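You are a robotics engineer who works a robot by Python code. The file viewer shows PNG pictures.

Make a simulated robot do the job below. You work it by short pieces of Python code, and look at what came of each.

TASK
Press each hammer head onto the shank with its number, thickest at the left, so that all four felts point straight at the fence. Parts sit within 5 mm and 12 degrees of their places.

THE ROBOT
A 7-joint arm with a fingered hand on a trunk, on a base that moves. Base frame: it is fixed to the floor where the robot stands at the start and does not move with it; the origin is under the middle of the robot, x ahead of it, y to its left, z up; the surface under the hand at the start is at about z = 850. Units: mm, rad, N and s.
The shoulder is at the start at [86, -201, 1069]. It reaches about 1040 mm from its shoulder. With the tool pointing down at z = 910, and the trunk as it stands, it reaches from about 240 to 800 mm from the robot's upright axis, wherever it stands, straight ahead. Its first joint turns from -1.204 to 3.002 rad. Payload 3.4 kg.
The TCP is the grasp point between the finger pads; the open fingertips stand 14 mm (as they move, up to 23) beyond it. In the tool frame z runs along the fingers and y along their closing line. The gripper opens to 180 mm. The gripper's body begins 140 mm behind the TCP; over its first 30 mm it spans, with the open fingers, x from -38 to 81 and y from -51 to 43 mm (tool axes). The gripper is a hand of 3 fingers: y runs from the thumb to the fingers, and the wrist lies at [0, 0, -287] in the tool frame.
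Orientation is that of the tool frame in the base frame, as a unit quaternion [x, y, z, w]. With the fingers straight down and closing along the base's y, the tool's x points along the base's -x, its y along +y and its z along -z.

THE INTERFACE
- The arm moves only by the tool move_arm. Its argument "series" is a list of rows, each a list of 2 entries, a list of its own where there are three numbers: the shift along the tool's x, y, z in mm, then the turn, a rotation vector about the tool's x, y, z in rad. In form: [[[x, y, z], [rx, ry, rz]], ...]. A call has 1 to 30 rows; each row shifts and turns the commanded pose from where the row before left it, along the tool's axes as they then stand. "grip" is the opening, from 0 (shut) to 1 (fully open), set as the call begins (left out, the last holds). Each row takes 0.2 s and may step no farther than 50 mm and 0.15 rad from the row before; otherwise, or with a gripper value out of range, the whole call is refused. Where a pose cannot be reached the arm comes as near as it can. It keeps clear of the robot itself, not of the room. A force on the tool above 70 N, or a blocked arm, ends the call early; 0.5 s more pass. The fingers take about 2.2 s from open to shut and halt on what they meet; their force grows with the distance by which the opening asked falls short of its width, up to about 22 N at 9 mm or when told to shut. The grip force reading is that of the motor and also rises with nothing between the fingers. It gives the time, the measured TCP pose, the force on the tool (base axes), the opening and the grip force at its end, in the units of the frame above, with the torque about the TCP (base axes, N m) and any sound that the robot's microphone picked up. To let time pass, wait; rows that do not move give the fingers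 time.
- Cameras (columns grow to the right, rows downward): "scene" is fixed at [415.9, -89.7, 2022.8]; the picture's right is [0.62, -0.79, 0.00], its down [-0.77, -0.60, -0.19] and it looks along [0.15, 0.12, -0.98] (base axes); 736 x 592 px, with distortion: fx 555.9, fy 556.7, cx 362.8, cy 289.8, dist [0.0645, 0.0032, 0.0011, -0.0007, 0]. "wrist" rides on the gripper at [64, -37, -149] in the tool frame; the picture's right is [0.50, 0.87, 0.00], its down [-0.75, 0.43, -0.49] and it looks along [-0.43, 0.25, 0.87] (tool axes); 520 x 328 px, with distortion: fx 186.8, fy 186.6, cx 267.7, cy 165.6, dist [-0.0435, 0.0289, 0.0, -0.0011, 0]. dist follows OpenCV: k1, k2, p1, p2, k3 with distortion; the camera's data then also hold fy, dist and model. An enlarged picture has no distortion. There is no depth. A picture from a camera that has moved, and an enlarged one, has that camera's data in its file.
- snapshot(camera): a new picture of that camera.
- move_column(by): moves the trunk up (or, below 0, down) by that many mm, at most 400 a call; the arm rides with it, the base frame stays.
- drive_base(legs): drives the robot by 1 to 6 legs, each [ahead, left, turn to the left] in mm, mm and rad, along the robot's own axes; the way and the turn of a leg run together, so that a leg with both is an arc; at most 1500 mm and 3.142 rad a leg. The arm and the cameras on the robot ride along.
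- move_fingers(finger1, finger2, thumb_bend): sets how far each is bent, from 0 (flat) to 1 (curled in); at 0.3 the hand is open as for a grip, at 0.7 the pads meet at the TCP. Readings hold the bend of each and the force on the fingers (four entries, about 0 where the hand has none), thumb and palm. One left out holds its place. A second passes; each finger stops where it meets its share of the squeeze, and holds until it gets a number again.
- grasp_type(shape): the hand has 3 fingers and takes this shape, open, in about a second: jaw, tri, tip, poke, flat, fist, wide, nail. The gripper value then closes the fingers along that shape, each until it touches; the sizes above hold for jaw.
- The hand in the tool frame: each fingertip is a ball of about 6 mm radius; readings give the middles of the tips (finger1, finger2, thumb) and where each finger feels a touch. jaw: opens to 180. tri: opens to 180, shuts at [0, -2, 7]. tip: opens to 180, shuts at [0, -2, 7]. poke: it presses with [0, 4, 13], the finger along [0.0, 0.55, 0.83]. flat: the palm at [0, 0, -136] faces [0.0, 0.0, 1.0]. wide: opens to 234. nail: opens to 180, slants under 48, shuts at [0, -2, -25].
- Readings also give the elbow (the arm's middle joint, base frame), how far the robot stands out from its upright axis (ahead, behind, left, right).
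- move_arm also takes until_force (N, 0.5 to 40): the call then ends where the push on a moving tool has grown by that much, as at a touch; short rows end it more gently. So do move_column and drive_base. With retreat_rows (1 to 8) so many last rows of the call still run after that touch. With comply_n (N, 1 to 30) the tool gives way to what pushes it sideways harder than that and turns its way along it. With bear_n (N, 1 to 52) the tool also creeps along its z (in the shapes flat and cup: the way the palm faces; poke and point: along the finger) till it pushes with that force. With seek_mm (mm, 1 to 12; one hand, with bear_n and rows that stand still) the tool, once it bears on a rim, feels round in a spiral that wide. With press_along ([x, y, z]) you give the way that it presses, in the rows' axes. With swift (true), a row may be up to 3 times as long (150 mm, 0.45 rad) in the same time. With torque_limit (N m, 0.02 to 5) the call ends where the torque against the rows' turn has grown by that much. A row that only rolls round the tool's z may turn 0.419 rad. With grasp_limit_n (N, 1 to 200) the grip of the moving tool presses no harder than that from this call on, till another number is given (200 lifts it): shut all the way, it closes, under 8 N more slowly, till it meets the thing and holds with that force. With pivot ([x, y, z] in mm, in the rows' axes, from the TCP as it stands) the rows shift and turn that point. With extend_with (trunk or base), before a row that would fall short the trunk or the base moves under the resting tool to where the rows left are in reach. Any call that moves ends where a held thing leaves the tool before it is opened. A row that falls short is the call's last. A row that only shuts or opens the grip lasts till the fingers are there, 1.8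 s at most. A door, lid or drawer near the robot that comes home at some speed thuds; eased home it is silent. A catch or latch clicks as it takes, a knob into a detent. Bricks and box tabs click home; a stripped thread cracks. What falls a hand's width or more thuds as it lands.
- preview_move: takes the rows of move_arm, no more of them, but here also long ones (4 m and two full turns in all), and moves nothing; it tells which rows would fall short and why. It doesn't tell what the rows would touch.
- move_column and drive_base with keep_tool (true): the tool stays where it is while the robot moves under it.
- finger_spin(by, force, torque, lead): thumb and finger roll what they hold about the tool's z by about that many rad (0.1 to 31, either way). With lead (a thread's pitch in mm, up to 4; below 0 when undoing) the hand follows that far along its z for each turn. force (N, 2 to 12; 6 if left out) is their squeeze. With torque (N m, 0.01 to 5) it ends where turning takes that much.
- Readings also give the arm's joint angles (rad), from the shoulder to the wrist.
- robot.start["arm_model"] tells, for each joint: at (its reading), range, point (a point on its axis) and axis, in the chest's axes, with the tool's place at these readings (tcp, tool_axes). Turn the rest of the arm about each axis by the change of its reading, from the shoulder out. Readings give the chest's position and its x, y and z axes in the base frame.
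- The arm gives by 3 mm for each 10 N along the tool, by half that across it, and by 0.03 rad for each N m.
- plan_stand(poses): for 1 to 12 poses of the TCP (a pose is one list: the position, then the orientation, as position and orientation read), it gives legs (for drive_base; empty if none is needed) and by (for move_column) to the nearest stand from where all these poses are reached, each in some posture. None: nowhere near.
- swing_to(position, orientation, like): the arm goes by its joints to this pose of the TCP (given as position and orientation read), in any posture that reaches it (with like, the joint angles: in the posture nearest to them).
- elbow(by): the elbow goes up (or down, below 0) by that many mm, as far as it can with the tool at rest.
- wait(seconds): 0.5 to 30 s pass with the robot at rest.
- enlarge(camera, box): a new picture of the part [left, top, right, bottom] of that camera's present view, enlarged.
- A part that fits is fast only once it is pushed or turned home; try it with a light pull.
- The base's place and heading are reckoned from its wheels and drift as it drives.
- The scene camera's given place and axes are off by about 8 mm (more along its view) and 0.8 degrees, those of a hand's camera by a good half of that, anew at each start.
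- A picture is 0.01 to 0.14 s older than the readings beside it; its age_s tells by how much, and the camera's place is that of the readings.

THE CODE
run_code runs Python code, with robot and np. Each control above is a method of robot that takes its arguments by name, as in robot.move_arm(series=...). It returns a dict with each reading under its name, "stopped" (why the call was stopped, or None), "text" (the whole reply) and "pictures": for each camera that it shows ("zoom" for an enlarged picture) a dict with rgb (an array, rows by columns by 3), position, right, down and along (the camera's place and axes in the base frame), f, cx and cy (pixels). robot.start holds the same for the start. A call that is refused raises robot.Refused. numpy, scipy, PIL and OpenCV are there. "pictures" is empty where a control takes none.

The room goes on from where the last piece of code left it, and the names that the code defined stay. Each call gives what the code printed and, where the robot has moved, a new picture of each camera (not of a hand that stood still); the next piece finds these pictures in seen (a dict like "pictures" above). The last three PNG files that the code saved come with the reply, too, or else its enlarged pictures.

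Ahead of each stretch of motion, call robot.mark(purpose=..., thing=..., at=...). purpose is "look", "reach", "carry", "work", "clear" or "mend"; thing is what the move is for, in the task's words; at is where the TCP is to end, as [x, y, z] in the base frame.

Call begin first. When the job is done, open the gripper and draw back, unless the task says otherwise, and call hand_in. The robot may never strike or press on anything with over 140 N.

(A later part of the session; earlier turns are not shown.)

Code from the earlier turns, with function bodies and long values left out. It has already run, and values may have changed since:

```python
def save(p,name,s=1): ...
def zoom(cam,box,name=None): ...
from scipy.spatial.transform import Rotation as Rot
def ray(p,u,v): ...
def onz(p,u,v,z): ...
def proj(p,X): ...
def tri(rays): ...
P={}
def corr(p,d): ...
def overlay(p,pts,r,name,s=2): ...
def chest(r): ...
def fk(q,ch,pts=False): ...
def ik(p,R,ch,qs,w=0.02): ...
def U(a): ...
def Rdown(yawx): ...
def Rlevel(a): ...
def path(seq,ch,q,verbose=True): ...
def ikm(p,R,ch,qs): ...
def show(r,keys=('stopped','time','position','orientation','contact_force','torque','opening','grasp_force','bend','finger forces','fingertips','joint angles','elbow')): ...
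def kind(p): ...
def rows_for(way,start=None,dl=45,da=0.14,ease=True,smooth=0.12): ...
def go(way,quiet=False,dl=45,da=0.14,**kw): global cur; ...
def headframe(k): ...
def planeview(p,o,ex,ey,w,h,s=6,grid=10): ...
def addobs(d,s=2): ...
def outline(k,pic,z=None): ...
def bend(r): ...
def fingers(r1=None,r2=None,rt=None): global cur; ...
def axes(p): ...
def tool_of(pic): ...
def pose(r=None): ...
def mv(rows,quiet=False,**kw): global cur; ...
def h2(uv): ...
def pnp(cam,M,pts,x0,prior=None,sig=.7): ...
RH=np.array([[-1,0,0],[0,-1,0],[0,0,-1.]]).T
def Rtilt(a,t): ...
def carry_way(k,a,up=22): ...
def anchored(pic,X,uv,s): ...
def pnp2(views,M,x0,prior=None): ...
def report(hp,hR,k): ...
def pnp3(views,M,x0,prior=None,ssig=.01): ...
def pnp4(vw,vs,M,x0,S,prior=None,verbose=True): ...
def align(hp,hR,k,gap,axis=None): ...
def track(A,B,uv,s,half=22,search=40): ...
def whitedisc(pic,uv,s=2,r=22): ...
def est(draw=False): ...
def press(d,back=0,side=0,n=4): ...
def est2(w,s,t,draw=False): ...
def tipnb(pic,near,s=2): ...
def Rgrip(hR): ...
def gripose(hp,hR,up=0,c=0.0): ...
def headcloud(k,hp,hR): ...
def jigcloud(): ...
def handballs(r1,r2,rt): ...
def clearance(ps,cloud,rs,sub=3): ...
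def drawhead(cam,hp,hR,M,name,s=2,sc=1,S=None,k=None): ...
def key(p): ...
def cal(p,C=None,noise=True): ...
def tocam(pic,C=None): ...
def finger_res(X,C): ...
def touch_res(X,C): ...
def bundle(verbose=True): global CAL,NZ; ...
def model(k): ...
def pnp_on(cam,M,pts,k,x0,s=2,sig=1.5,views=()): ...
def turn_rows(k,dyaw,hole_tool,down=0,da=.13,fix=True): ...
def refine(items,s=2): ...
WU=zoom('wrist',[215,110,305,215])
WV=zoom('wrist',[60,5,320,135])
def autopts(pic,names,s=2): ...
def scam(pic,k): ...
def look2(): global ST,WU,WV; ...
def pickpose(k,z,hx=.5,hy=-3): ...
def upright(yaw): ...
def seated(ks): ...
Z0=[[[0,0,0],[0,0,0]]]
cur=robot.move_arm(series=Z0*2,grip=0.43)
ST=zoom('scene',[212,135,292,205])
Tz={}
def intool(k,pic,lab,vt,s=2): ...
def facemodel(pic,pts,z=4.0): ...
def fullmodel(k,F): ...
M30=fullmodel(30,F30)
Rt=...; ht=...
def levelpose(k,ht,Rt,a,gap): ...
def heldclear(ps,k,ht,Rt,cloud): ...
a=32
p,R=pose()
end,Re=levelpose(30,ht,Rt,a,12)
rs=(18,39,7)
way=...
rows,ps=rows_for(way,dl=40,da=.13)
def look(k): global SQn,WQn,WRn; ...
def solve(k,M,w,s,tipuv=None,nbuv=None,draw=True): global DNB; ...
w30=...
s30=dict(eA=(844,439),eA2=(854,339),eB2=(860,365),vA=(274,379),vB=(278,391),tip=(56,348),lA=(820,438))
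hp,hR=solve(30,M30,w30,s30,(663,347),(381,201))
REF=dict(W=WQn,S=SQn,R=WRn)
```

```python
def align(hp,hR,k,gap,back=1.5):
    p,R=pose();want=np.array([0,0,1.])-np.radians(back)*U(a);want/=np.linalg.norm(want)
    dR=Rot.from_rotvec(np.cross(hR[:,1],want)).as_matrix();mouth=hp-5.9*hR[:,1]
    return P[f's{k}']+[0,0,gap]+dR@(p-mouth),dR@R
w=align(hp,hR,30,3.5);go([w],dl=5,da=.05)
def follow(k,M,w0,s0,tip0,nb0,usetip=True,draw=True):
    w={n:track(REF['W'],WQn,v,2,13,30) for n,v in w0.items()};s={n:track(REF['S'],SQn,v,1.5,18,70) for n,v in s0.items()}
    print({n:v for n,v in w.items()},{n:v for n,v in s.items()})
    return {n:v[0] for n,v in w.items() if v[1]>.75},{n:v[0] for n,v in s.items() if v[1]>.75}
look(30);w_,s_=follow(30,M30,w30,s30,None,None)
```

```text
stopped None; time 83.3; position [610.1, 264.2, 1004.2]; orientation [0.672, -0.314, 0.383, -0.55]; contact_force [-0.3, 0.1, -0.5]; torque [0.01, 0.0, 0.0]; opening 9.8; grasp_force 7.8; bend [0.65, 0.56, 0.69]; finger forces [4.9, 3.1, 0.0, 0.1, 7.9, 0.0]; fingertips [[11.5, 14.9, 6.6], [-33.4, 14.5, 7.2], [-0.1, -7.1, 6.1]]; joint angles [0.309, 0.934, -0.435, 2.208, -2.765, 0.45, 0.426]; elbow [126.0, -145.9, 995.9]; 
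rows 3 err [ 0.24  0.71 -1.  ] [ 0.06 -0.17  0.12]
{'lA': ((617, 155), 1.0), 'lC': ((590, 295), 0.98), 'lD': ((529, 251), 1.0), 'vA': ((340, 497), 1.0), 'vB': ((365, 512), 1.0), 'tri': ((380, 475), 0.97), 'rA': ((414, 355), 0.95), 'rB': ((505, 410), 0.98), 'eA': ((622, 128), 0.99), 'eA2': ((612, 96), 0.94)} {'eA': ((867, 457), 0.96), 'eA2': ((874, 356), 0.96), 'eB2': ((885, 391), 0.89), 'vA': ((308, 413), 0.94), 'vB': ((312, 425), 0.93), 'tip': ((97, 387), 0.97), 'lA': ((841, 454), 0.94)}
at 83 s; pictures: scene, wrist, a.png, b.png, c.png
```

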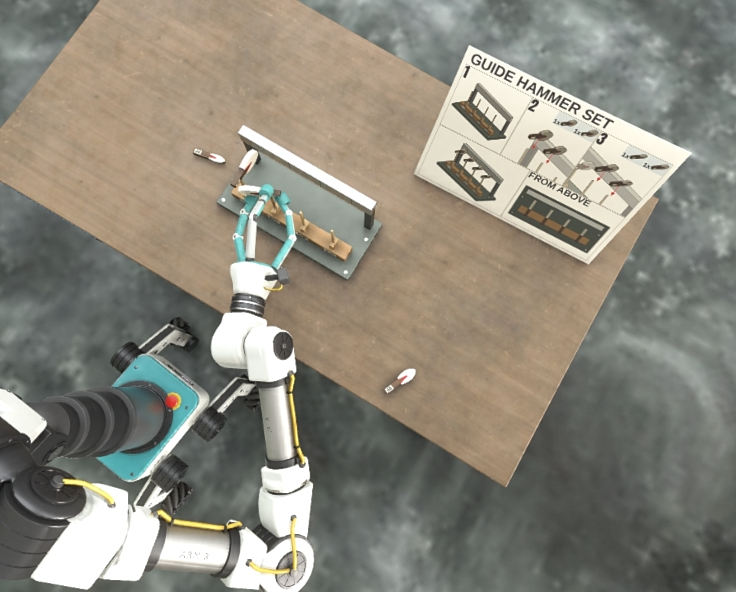

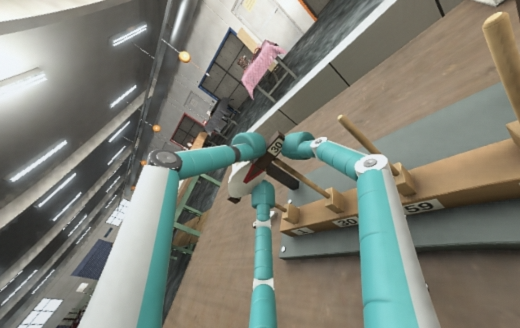

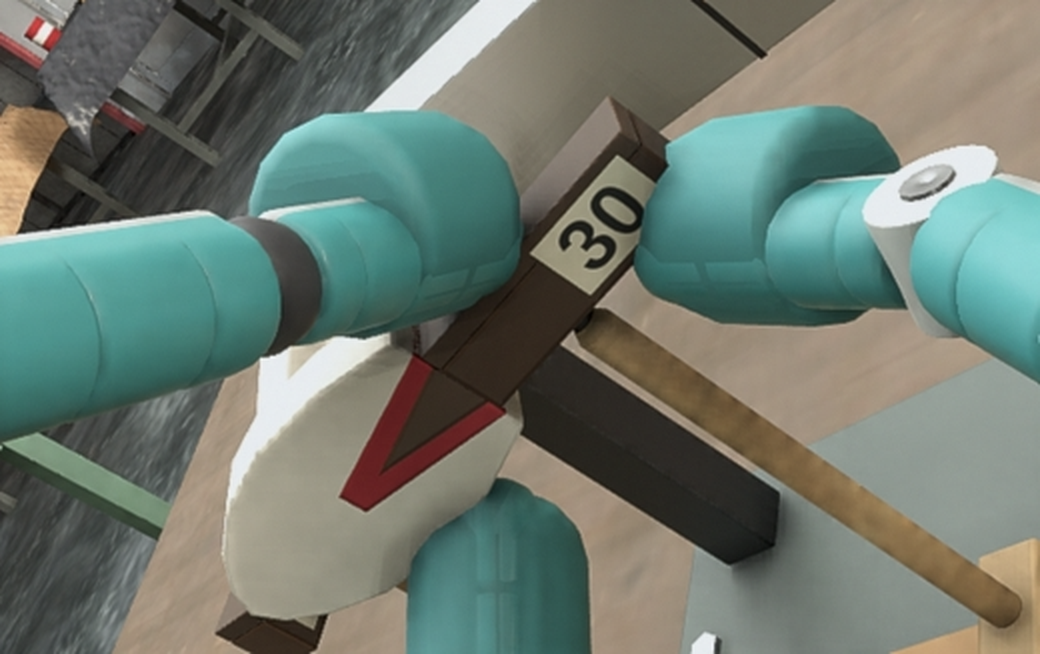

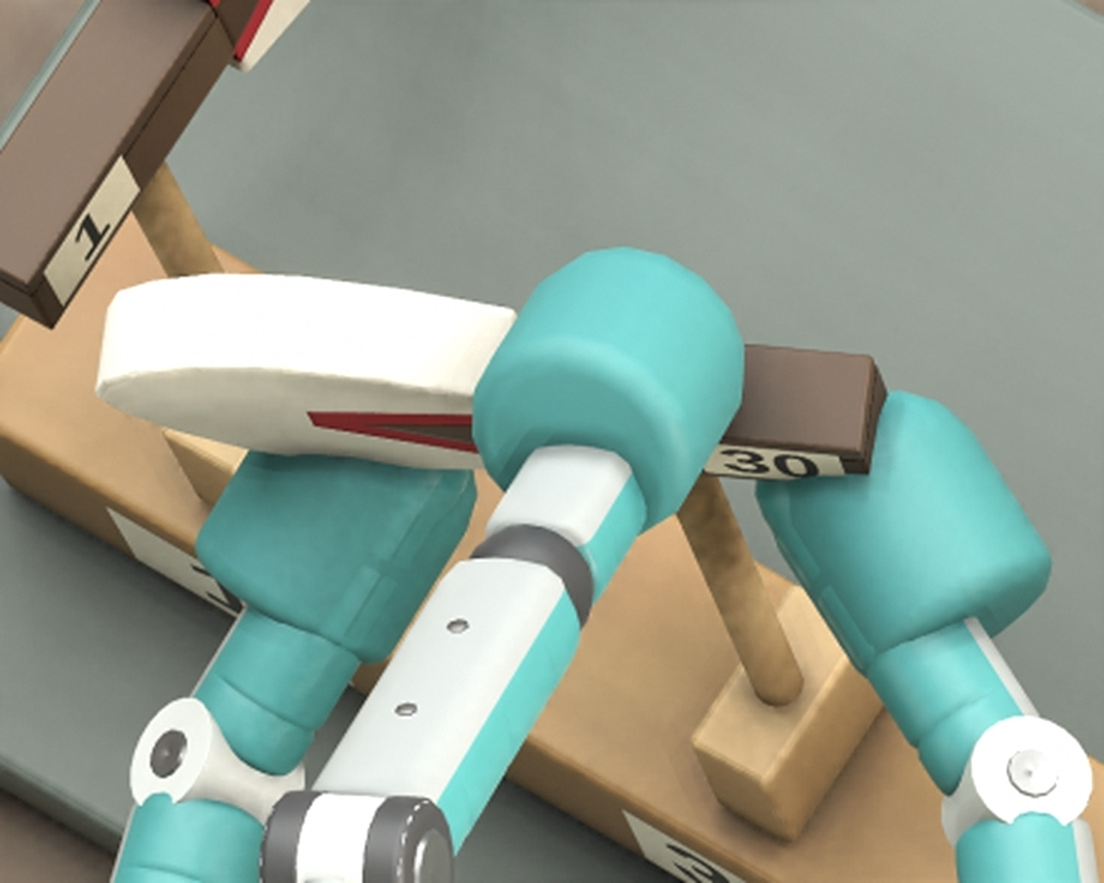

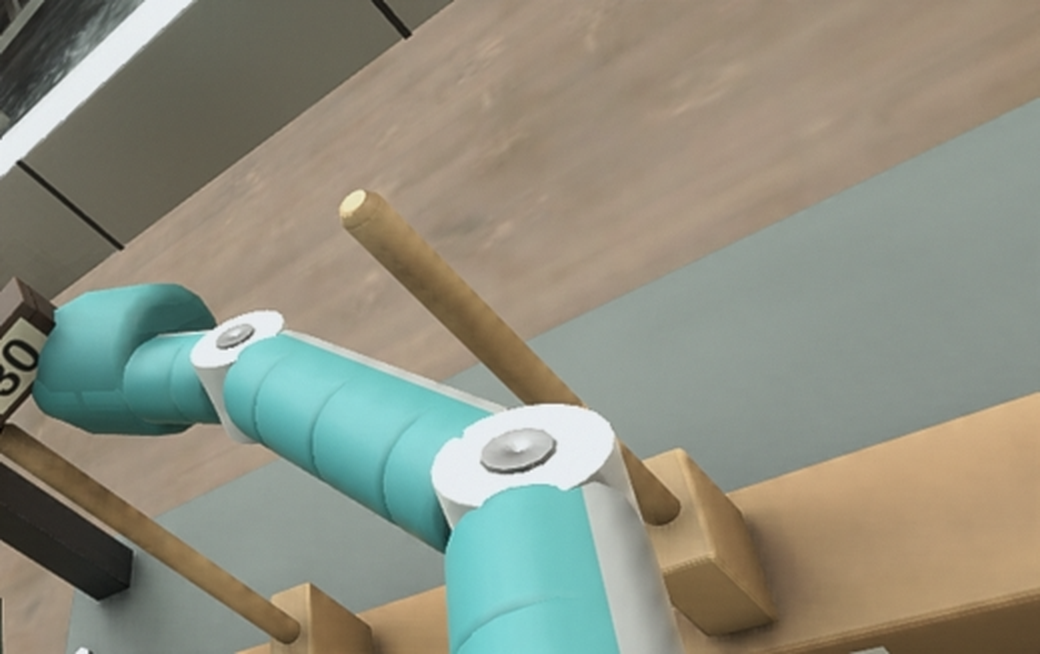

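```python
s_.update(eA=(863,455),eB2=(887,392),eA2=(872,356))
nbuv=whitedisc(WRn,(353,204))[0];print(nbuv)
hp,hR=solve(30,M30,w_,s_,None,nbuv)
```

```text
[352.8  200.69]
anchor shift [ 0.21 -0.2   0.15]
pos [616.2  269.69 999.65] +- [0.1  0.12 0.16] rot +- [0.69 1.03 0.33] scale [0.9 0.5] slide -1.3 rms 1.27
[('lA', [0.8, -0.7]), ('lC', [-0.4, 0.0]), ('lD', [0.2, 1.9]), ('vA', [-1.6, -0.5]), ('vB', [0.4, -0.2]), ('tri', [0.3, -1.8]), ('rA', [-0.4, 0.4]), ('rB', [0.2, 1.5]), ('eA', [0.7, 1.1]), ('eA2', [-2.6, -1.3]), ('eA', [-0.7, -2.4]), ('eA2', [0.4, 0.1]), ('eB2', [0.6, 1.0]), ('vA', [-0.7, -0.8]), ('vB', [1.2, -0.1]), ('tip', [0.2, 4.9]), ('lA', [-0.7, -0.1])]
mouth: forward 0.40, to tail -0.06, above tip 2.10; lean forward -1.7, to tail 0.0; yaw 122.2
at 83 s; pictures: a.png, b.png
```

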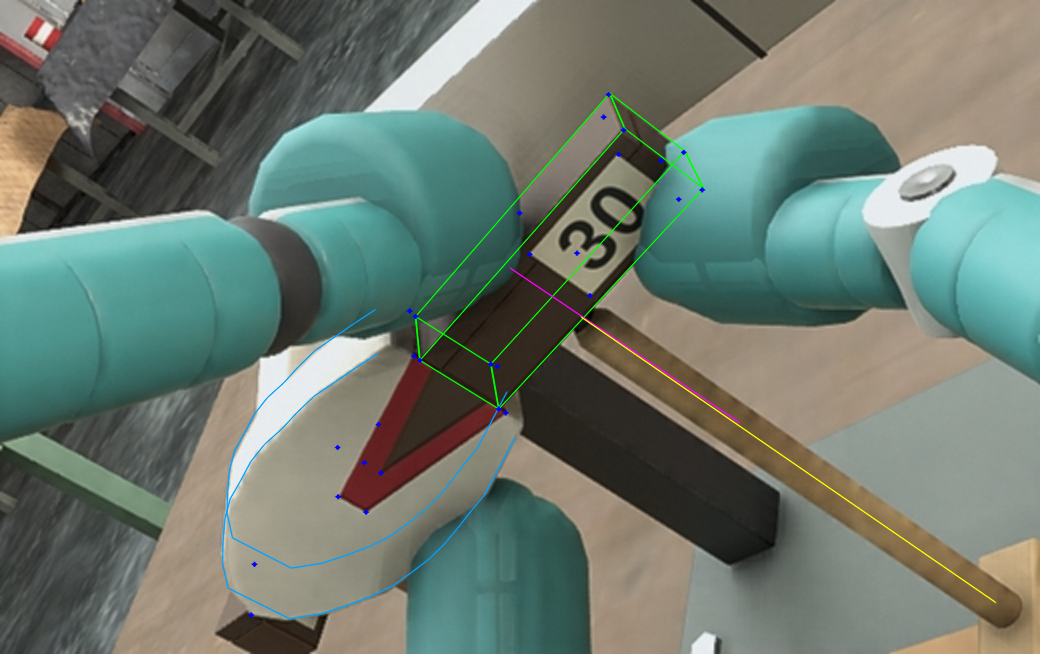

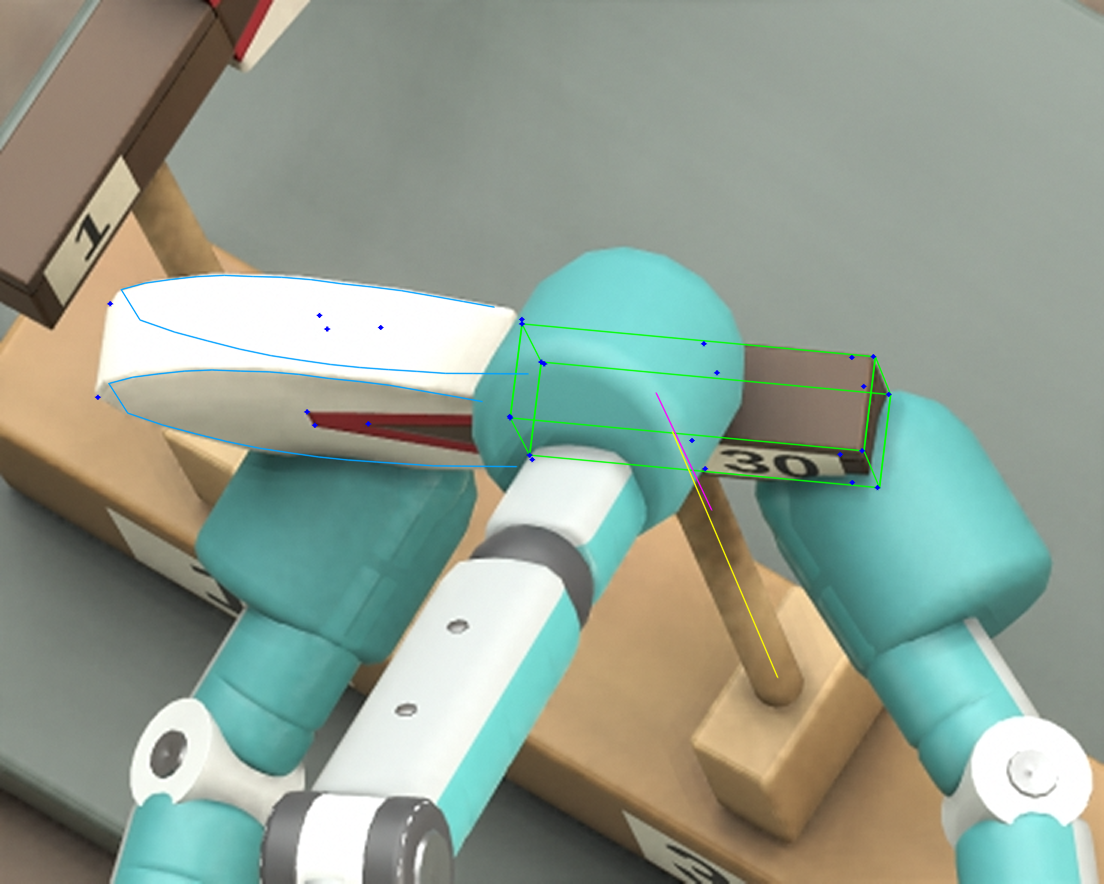

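```python
robot.mark(purpose='work',thing='hammer head 30',at=(pose()[0]-[0,0,7]).tolist())
def press(d,back=0,side=0,n=4,first=(0,0)):
    p,R=pose();v=R.T@(np.array([0,0,-d])-back*U(a)+side*U(a-90));f0=R.T@(-first[0]*U(a)+first[1]*U(a-90))
    mv([v/n+f0]+[v/n]*(n-1)+[(0,0,0)]*2,quiet=True)
    show(cur,('stopped','position','grasp_force','bend','finger forces','fingertips','touch'));F=np.array(cur['mean force']);print('F up %.1f forward %.1f to tail %.1f'%(F[2],F@U(a),F@U(a-90)))
    print([l for l in cur['text'].splitlines() if 'heard' in l])
REF=dict(W=WQn,S=SQn,R=WRn);w0,s0=dict(w_),dict(s_)
press(11.5,n=6,first=(.4,0))
look(30);w_,s_=follow(30,M30,w0,s0,None,None)
nbuv=whitedisc(WRn,track(REF['R'],WRn,(353,204),2,20,70)[0])[0];print(nbuv)
hp,hR=solve(30,M30,w_,s_,None,nbuv)
```

```text
stopped None; position [609.6, 263.2, 995.9]; grasp_force 7.6; bend [0.66, 0.57, 0.68]; finger forces [3.2, 1.8, 0.0, 0.0, 10.6, 0.0]; fingertips [[10.6, 12.7, 7.4], [-33.3, 13.2, 7.0], [-0.6, -9.5, 7.4]]; touch [[12.1, 9.0, 6.7], [-31.7, 7.9, 7.3], [-1.1, -6.2, 7.3]]; 
F up 5.5 forward -0.4 to tail -0.6
[]
{'lA': ((601, 147), 0.99), 'lC': ((574, 289), 0.86), 'lD': ((512, 244), 0.99), 'vA': ((321, 492), 0.99), 'vB': ((346, 508), 0.99), 'tri': ((362, 470), 0.96), 'rA': ((396, 348), 0.94), 'rB': ((488, 405), 0.98), 'eA': ((606, 120), 0.99), 'eA2': ((597, 90), 0.98)} {'eA': ((867, 470), 0.99), 'eA2': ((875, 372), 0.98), 'eB2': ((889, 410), 0.99), 'vA': ((312, 435), 0.99), 'vB': ((316, 447), 0.98), 'tip': ((101, 413), 0.98), 'lA': ((845, 469), 0.99)}
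[314.01 165.88]
anchor shift [0.03 0.53 0.52]
pos [616.19 269.85 994.18] +- [0.12 0.14 0.16] rot +- [0.68 1.01 0.39] scale [ 1.3 -0.5] slide -2.9 rms 1.48
[('lA', [0.1, 0.3]), ('lC', [-1.2, 0.8]), ('lD', [-0.1, 2.5]), ('vA', [-1.6, 0.2]), ('vB', [0.5, 0.2]), ('tri', [-0.2, -1.1]), ('rA', [-0.5, 1.2]), ('rB', [-0.3, 2.3]), ('eA', [0.0, 1.9]), ('eA2', [-3.2, -0.3]), ('eA', [1.5, -2.7]), ('eA2', [2.5, 0.1]), ('eB2', [2.5, 0.4]), ('vA', [0.6, -1.7]), ('vB', [2.3, -0.9]), ('tip', [1.1, 3.2]), ('lA', [1.5, -0.2])]
mouth: forward 0.43, to tail -0.26, above tip -3.38; lean forward -1.2, to tail 0.6; yaw 123.0
at 85 s; pictures: scene, wrist, c.png, a.png, b.png
```

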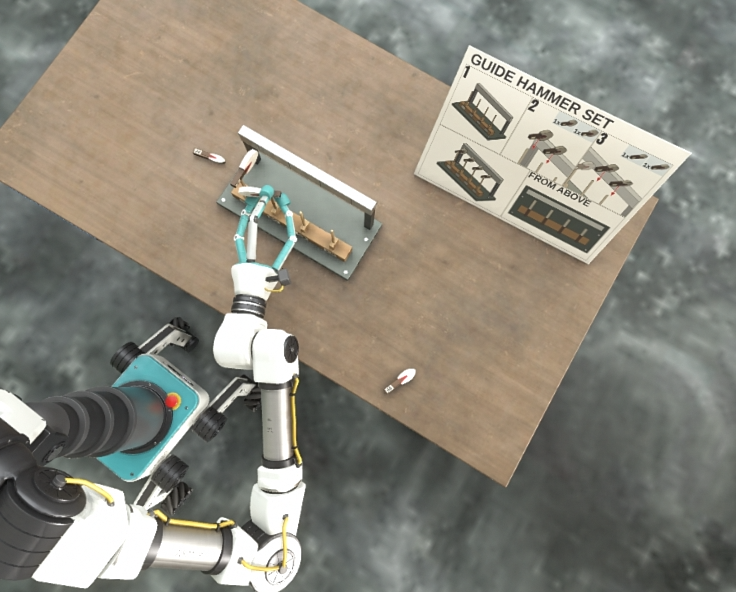

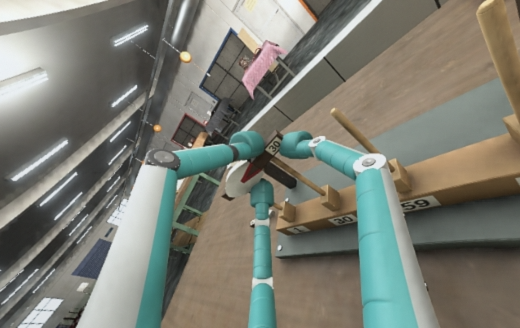

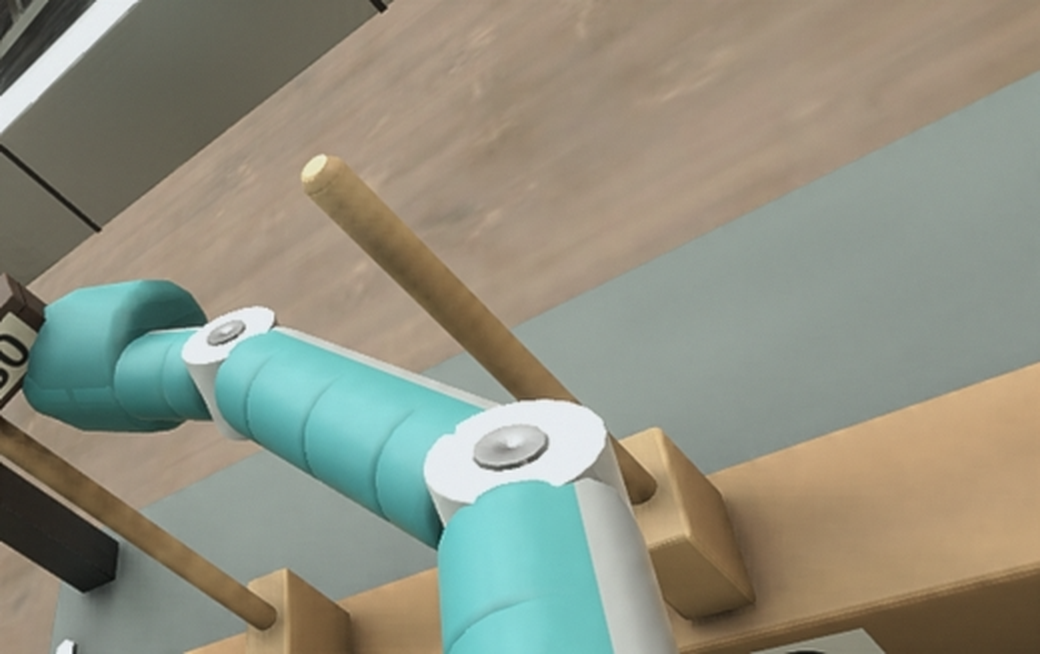

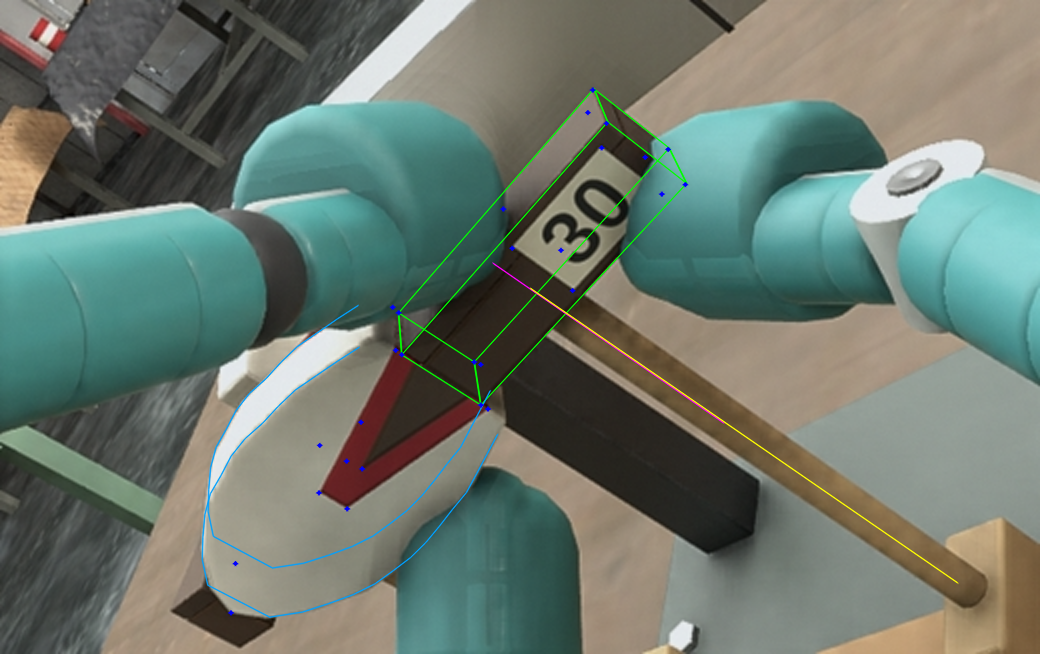

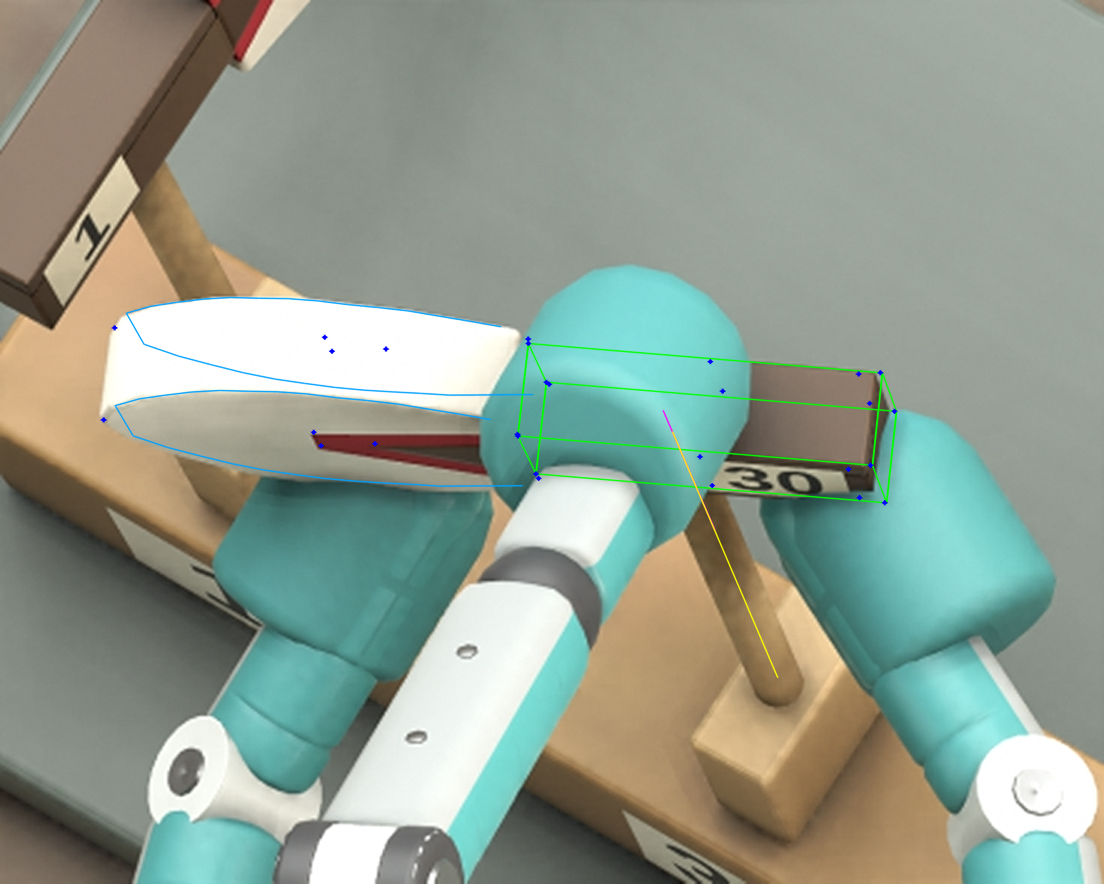

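```python
REF=dict(W=WQn,S=SQn,R=WRn);w0,s0=dict(w_),dict(s_);nb0=nbuv
press(4.2,n=3,back=.2)
look(30);w_,s_=follow(30,M30,w0,s0,None,None)
nbuv=whitedisc(WRn,track(REF['R'],WRn,nb0,2,20,70)[0])[0];print(nbuv)
hp,hR=solve(30,M30,w_,s_,None,nbuv)
```

```text
stopped None; position [611.2, 262.7, 991.1]; grasp_force 3.9; bend [0.67, 0.56, 0.68]; finger forces [1.0, 0.0, 0.0, 0.0, 6.9, 0.0]; fingertips [[11.2, 8.9, 7.3], [-32.6, 19.6, 6.5], [0.4, -13.6, 8.6]]; touch [[11.9, 4.3, 6.6], None, [-1.0, -9.9, 8.7]]; 
F up 7.7 forward -0.3 to tail -1.3
[]
{'lA': ((572, 131), 0.59), 'lC': ((544, 268), 0.86), 'lD': ((482, 214), 0.66), 'vA': ((307, 481), 0.99), 'vB': ((333, 498), 0.98), 'tri': ((345, 459), 0.98), 'rA': ((371, 332), 0.86), 'rB': ((467, 392), 0.97), 'eA': ((588, 150), 0.49), 'eA2': ((567, 116), 0.72)} {'eA': ((867, 452), 0.91), 'eA2': ((869, 358), 0.97), 'eB2': ((889, 412), 0.98), 'vA': ((313, 430), 0.91), 'vB': ((318, 443), 0.83), 'tip': ((111, 408), 0.94), 'lA': ((837, 449), 0.96)}
[288.04 143.09]
anchor shift [ 0.02 -0.36 -0.32]
pos [616.67 271.01 993.1 ] +- [0.14 0.17 0.24] rot +- [0.93 1.29 0.46] scale [ 0.6 -1.6] slide 0.6 rms 1.64
[('lC', [-0.2, 0.8]), ('vA', [-1.6, -0.2]), ('vB', [0.6, -0.1]), ('tri', [0.5, -2.0]), ('rA', [-0.8, 0.3]), ('rB', [0.3, 1.2]), ('eA', [-4.4, -2.7]), ('eA2', [0.8, 0.7]), ('eB2', [0.4, -0.8]), ('vA', [0.4, -2.5]), ('vB', [2.4, -0.0]), ('tip', [-0.7, 4.9]), ('lA', [0.1, 1.6])]
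mouth: forward 0.79, to tail -0.64, above tip -4.42; lean forward 5.2, to tail -2.8; yaw 122.5
at 87 s; pictures: scene, wrist, c.png, a.png, b.png
```

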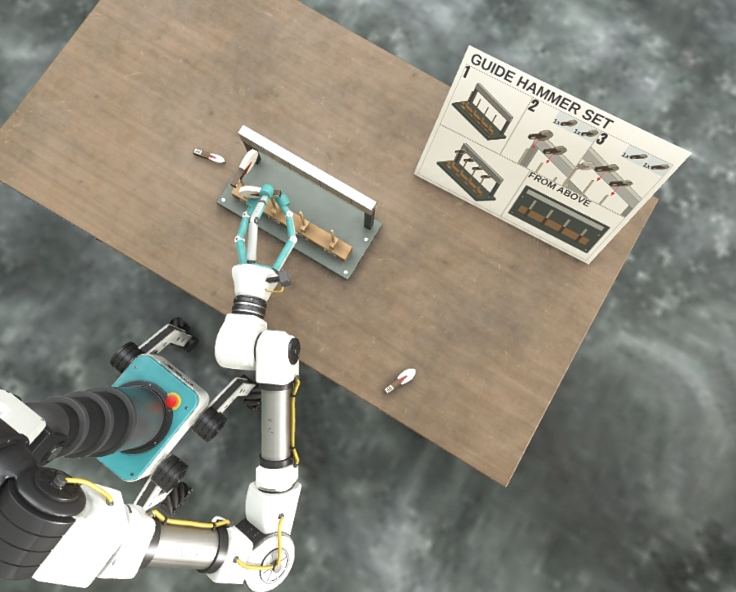

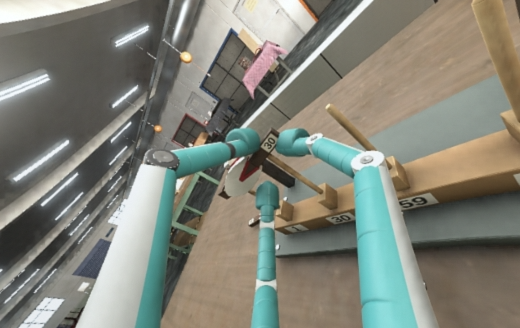

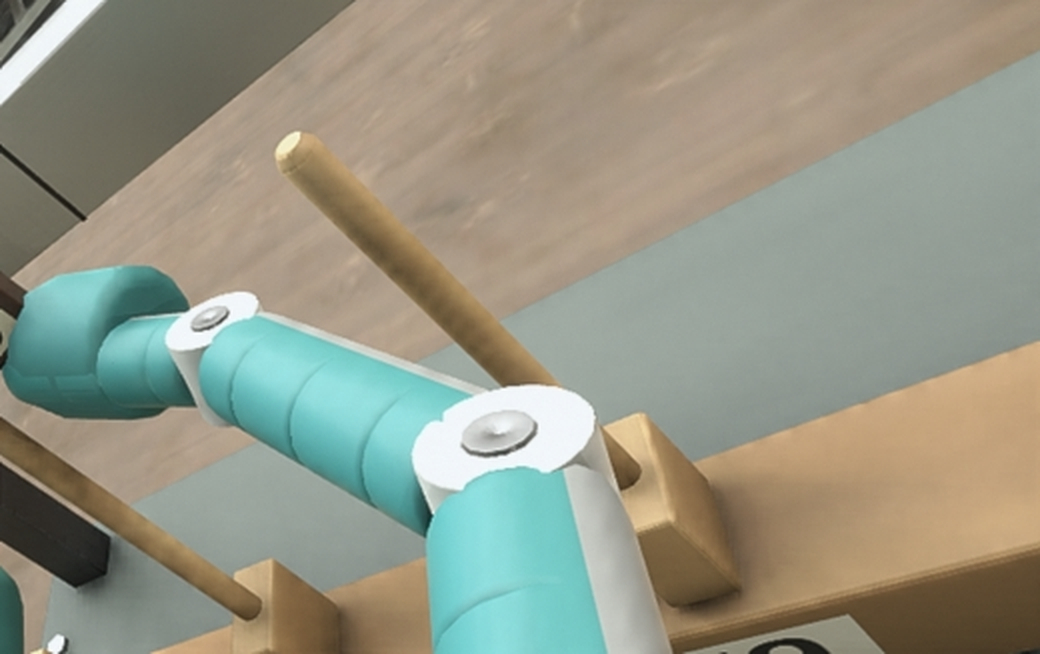

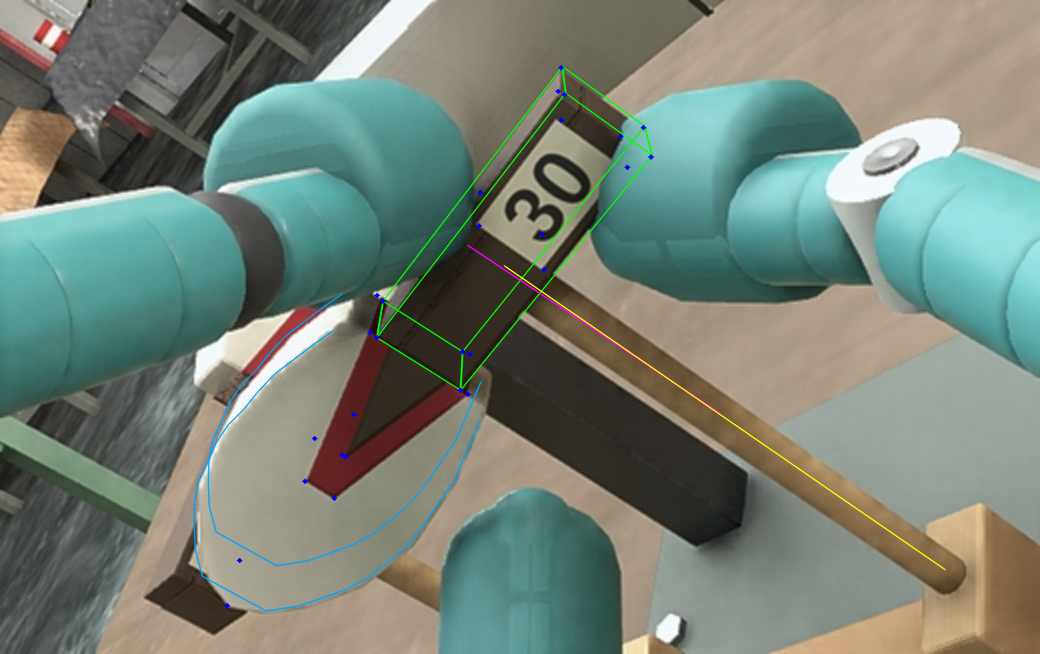

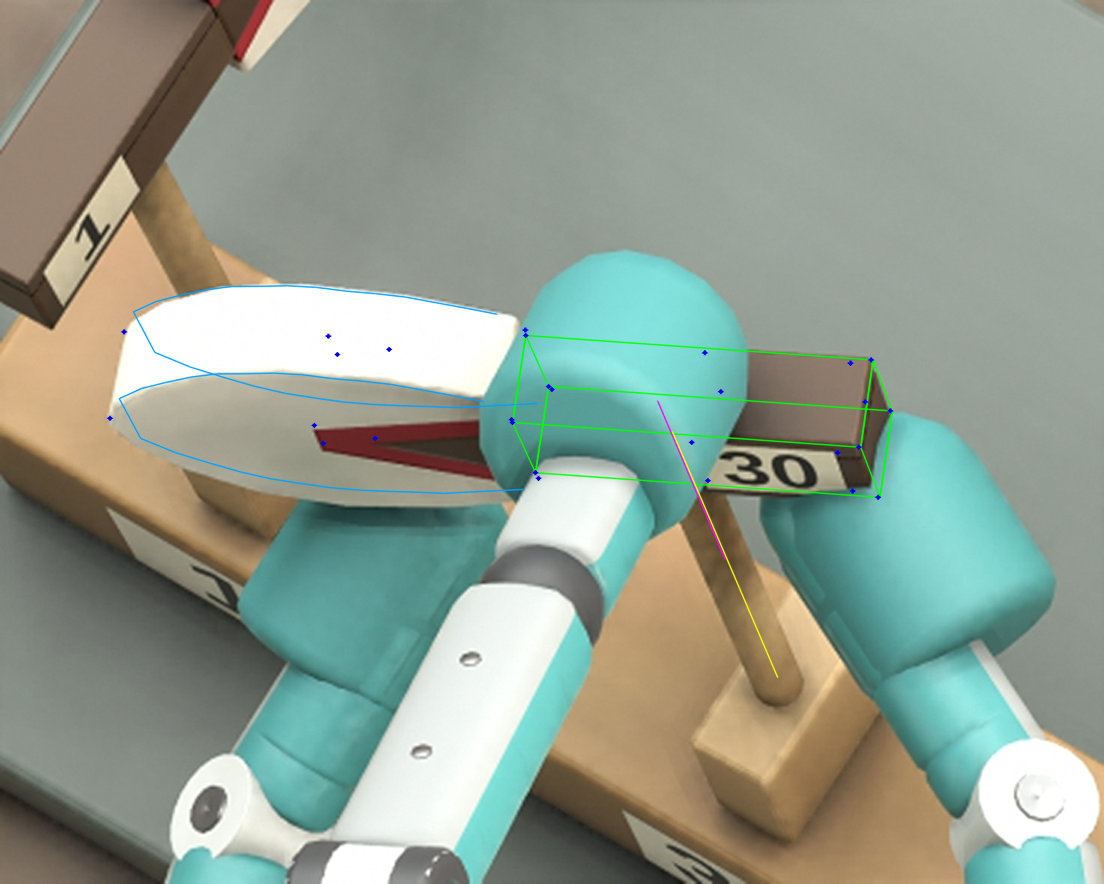

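```python
hp30,hR30=hp,hR
def overway(k,hp,hR):
    p,R=pose();yw=np.degrees(np.arctan2(hR[1,0],hR[0,0]));Rg=Rdown(yw+180);S=P[f's{k}']
    g=S+[0,0,1.5]-Rg@[0,-4.5,6.5]
    return [(p-14*U(a)+[0,0,1],R),(p-32*U(a)+[0,0,16],Rtilt(a,76)),(p-20*U(a)+[0,0,44],Rtilt(a,36)),(g+[0,0,27],Rg),(g,Rg)]
way=overway(30,hp30,hR30);rows,ps=rows_for(way,dl=22,da=.13);rs=(38.7,)*3
print(len(rows),clearance(ps,headcloud(30,hp30,hR30),rs),clearance(ps,np.vstack([jigcloud(),seated([1])]),rs),sep='\n');print(robot.preview_move(series=rows)['text'])
```

```text
15
[6, 12, 22, 28, 31, 32, 32, 33, 32, 28, 24, 21, 19, 14, 13]
[0, 2, 9, 13, 14, 17, 21, 24, 26, 27, 27, 27, 27, 16, 10]
every row is in reach
fingertips at the last pose, as now bent (base frame): [[611.0, 252.0, 989.0], [579.0, 284.0, 989.0], [624.0, 274.0, 987.0]]
at 87 s; pictures: scene, wrist
```

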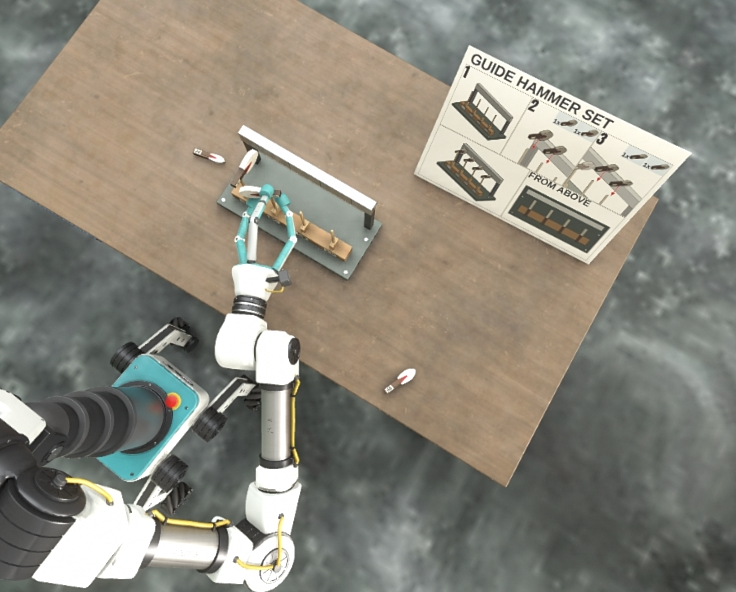

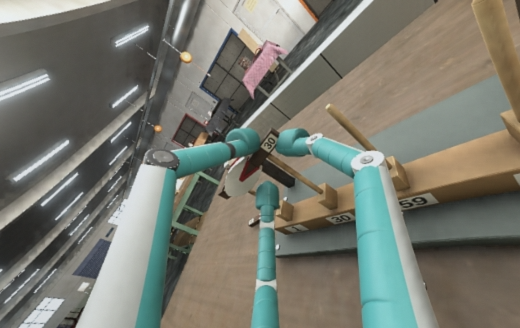

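```python
def worst(p,R,cloud,rs):
    out=[]
    for i,(c,r) in enumerate(handballs(*rs)):
        d=np.linalg.norm(cloud-(p+R@c),axis=1);out.append((round(d.min()-r,1),i//6,i%6,cloud[d.argmin()].round()))
    return sorted(out,key=lambda t:t[0])[:3]
p,R=pose();cl=np.vstack([jigcloud(),seated([1])])
for rs in [(14,38,13.6),(38.7,)*3,(31,)*3]:
    print(rs,worst(p,R,cl,rs),worst(p,R,headcloud(30,hp30,hR30),rs)[:2])
rs=(31,)*3;print(clearance(ps,headcloud(30,hp30,hR30),rs),clearance(ps,cl,rs),sep='\n')
```

```text
(14, 38, 13.6) [(np.float64(6.5), 2, 0, array([616., 270., 992.])), (np.float64(8.9), 0, 0, array([616., 270., 986.])), (np.float64(10.3), 2, 1, array([616., 270., 992.]))] [(np.float64(-5.9), 0, 1, array([624., 249., 989.])), (np.float64(-3.7), 0, 0, array([621., 254., 988.]))]
(38.7, 38.7, 38.7) [(np.float64(1.3), 0, 3, array([624., 200., 974.])), (np.float64(5.9), 0, 2, array([624., 200., 974.])), (np.float64(13.7), 0, 1, array([624., 200., 977.]))] [(np.float64(5.0), 1, 1, array([594., 296., 979.])), (np.float64(6.1), 1, 0, array([601., 293., 979.]))]
(31, 31, 31) [(np.float64(7.2), 0, 3, array([624., 200., 977.])), (np.float64(11.8), 0, 2, array([624., 200., 977.])), (np.float64(15.3), 1, 0, array([616., 270., 971.]))] [(np.float64(0.7), 1, 1, array([595., 293., 979.])), (np.float64(2.3), 1, 0, array([603., 291., 979.]))]
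[2, 10, 22, 28, 29, 30, 30, 31, 30, 26, 22, 18, 16, 10, 9]
[8, 9, 15, 18, 19, 22, 26, 29, 30, 31, 31, 32, 31, 22, 16]
at 87 s; pictures: none, as the robot has not moved
```

```python
robot.mark(purpose='reach',thing='hammer head 30',at=way[-1][0].tolist())
rows,ps=rows_for(way,dl=22,da=.13)
cur=robot.move_arm(series=Z0+rows,grip=0.285);show(cur);print(pose()[0]-way[-1][0],[l for l in cur['text'].splitlines() if 'heard' in l])
def look2(k):
    global WU,WV,ST
    u,v=proj(cal(robot.start['pictures']['scene']),P[f's{k}']);u=int(u);v=int(v)
    WU=zoom('wrist',[215,110,305,215]);save(WU,'a.png',2);ST=zoom('scene',[u-32,v-28,u+28,v+20]);save(ST,'b.png',1.5)
look2(30);drawhead(cal(WU),hp30,hR30,M30,'c.png',2,1,P['s30'],30)
```

```text
stopped None; time 91.2; position [614.4, 265.4, 994.6]; orientation [0.876, -0.481, -0.002, 0.004]; contact_force [0.7, 0.9, 0.6]; torque [0.01, 0.0, 0.03]; opening 52.2; grasp_force 0.1; bend [0.59, 0.59, 0.58]; finger forces [0.0, 0.0, 0.1, 0.0, 0.1, 0.1]; fingertips [[27.9, 16.0, 6.4], [-28.6, 15.7, 7.5], [-0.1, -31.9, 6.8]]; joint angles [1.492, 0.469, -1.155, 1.302, -1.789, 1.887, 0.209]; elbow [392.6, 8.3, 1180.4]; 
[ 0.76 -0.57 -5.08] []
at 91 s; pictures: scene, wrist, a.png, b.png, c.png
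```

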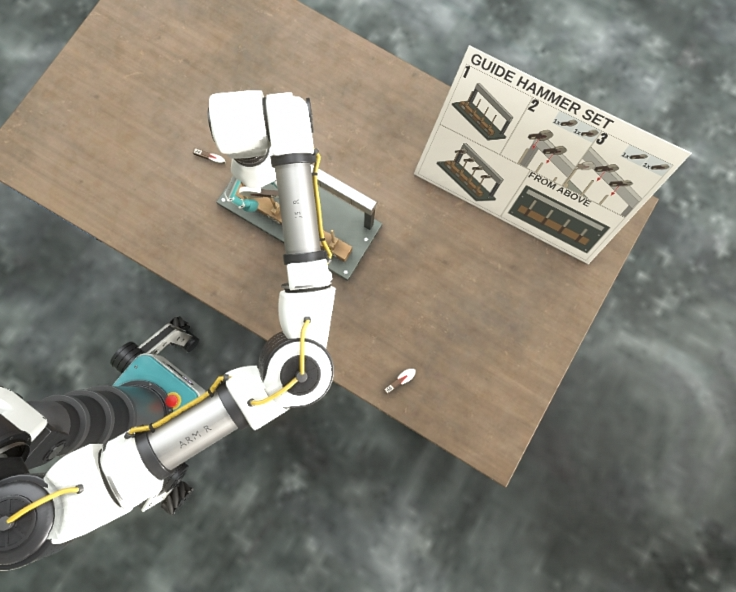

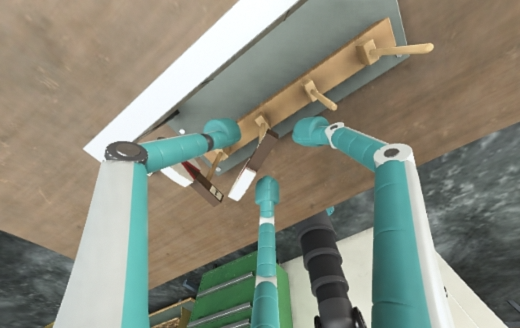

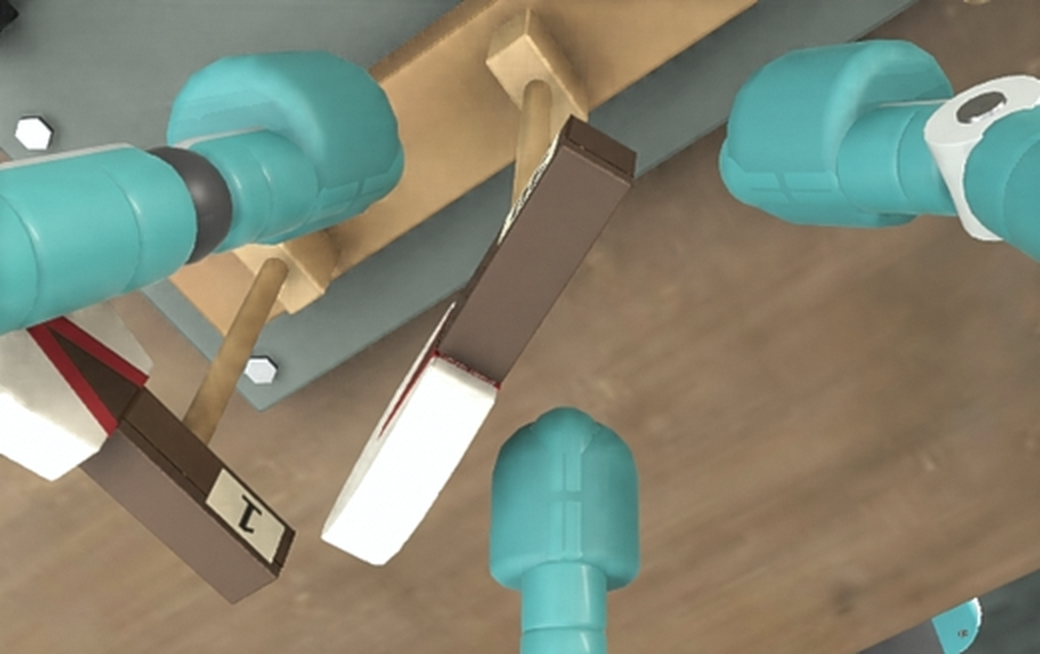

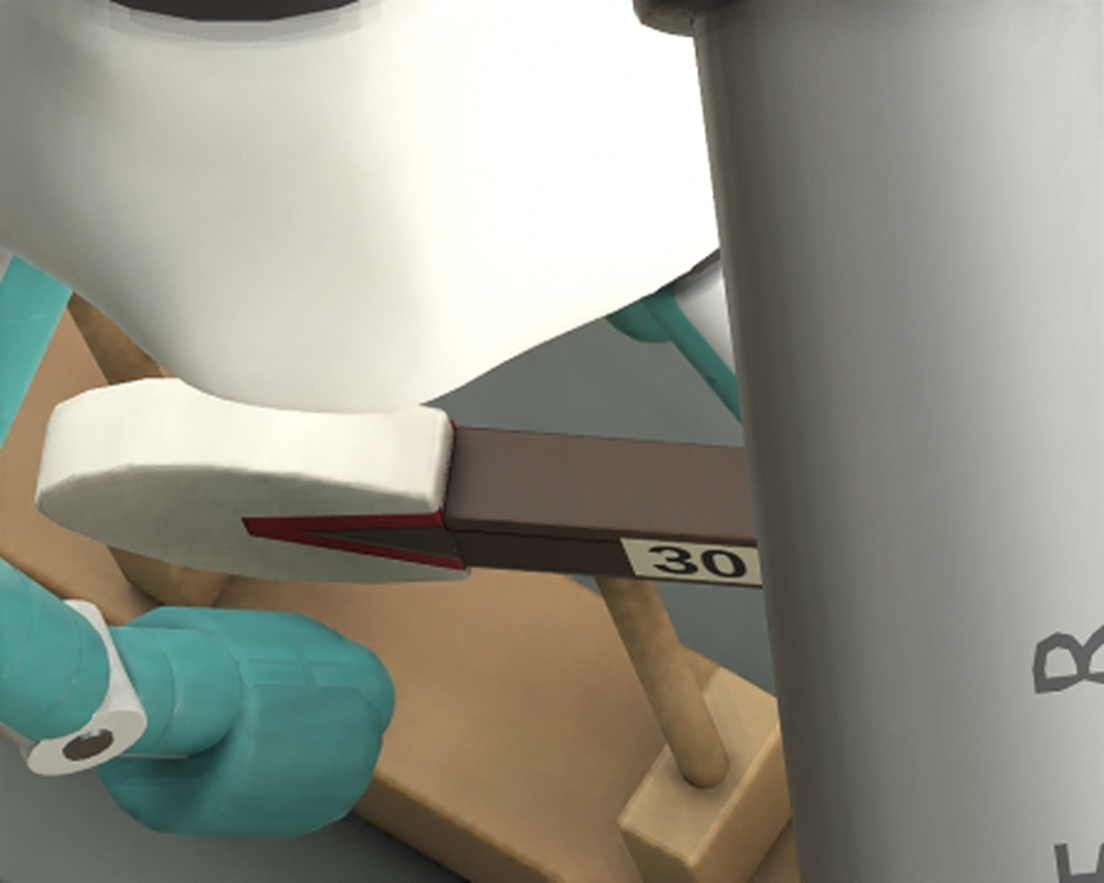

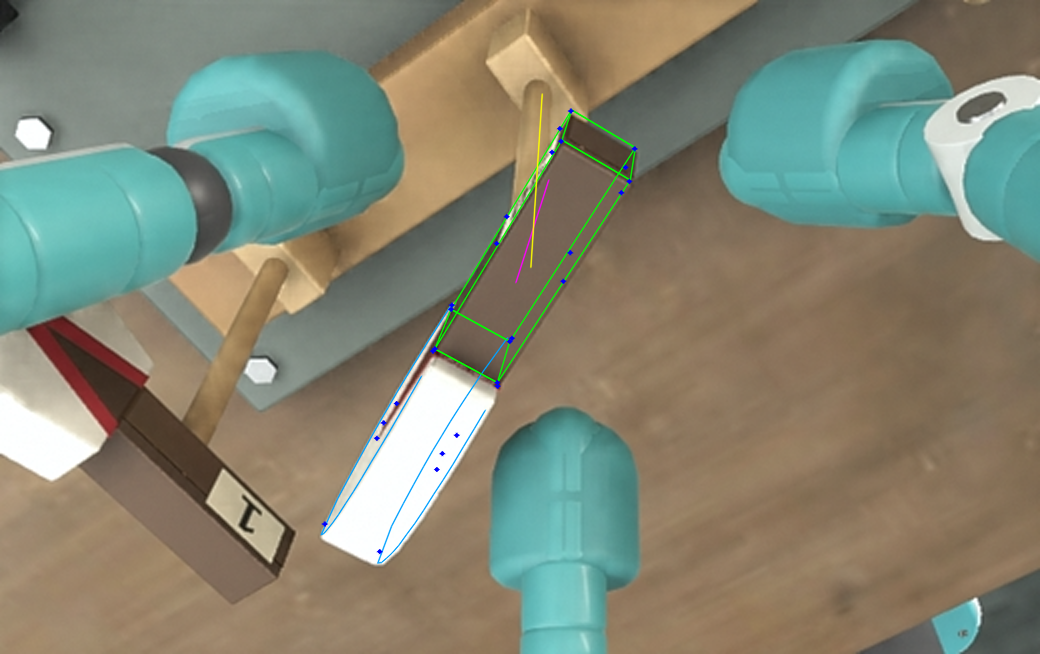

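```python
import inspect
look2(30)
p,R=pose();print(p,np.degrees(np.arctan2(R[1,0],R[0,0])))
print('head centre in tool',R.T@(hp30-p),'shank tip in tool',R.T@(P['s30']-p))
w=robot.snapshot(camera='wrist')['pictures']['wrist'];save(w,'c.png',2)
```

```text
[613.   266.53 994.58] -57.50766492294431
head centre in tool [-1.81 -5.51  1.43] shank tip in tool [-0.89 -4.19  2.88]
at 91 s; pictures: a.png, b.png, c.png
```

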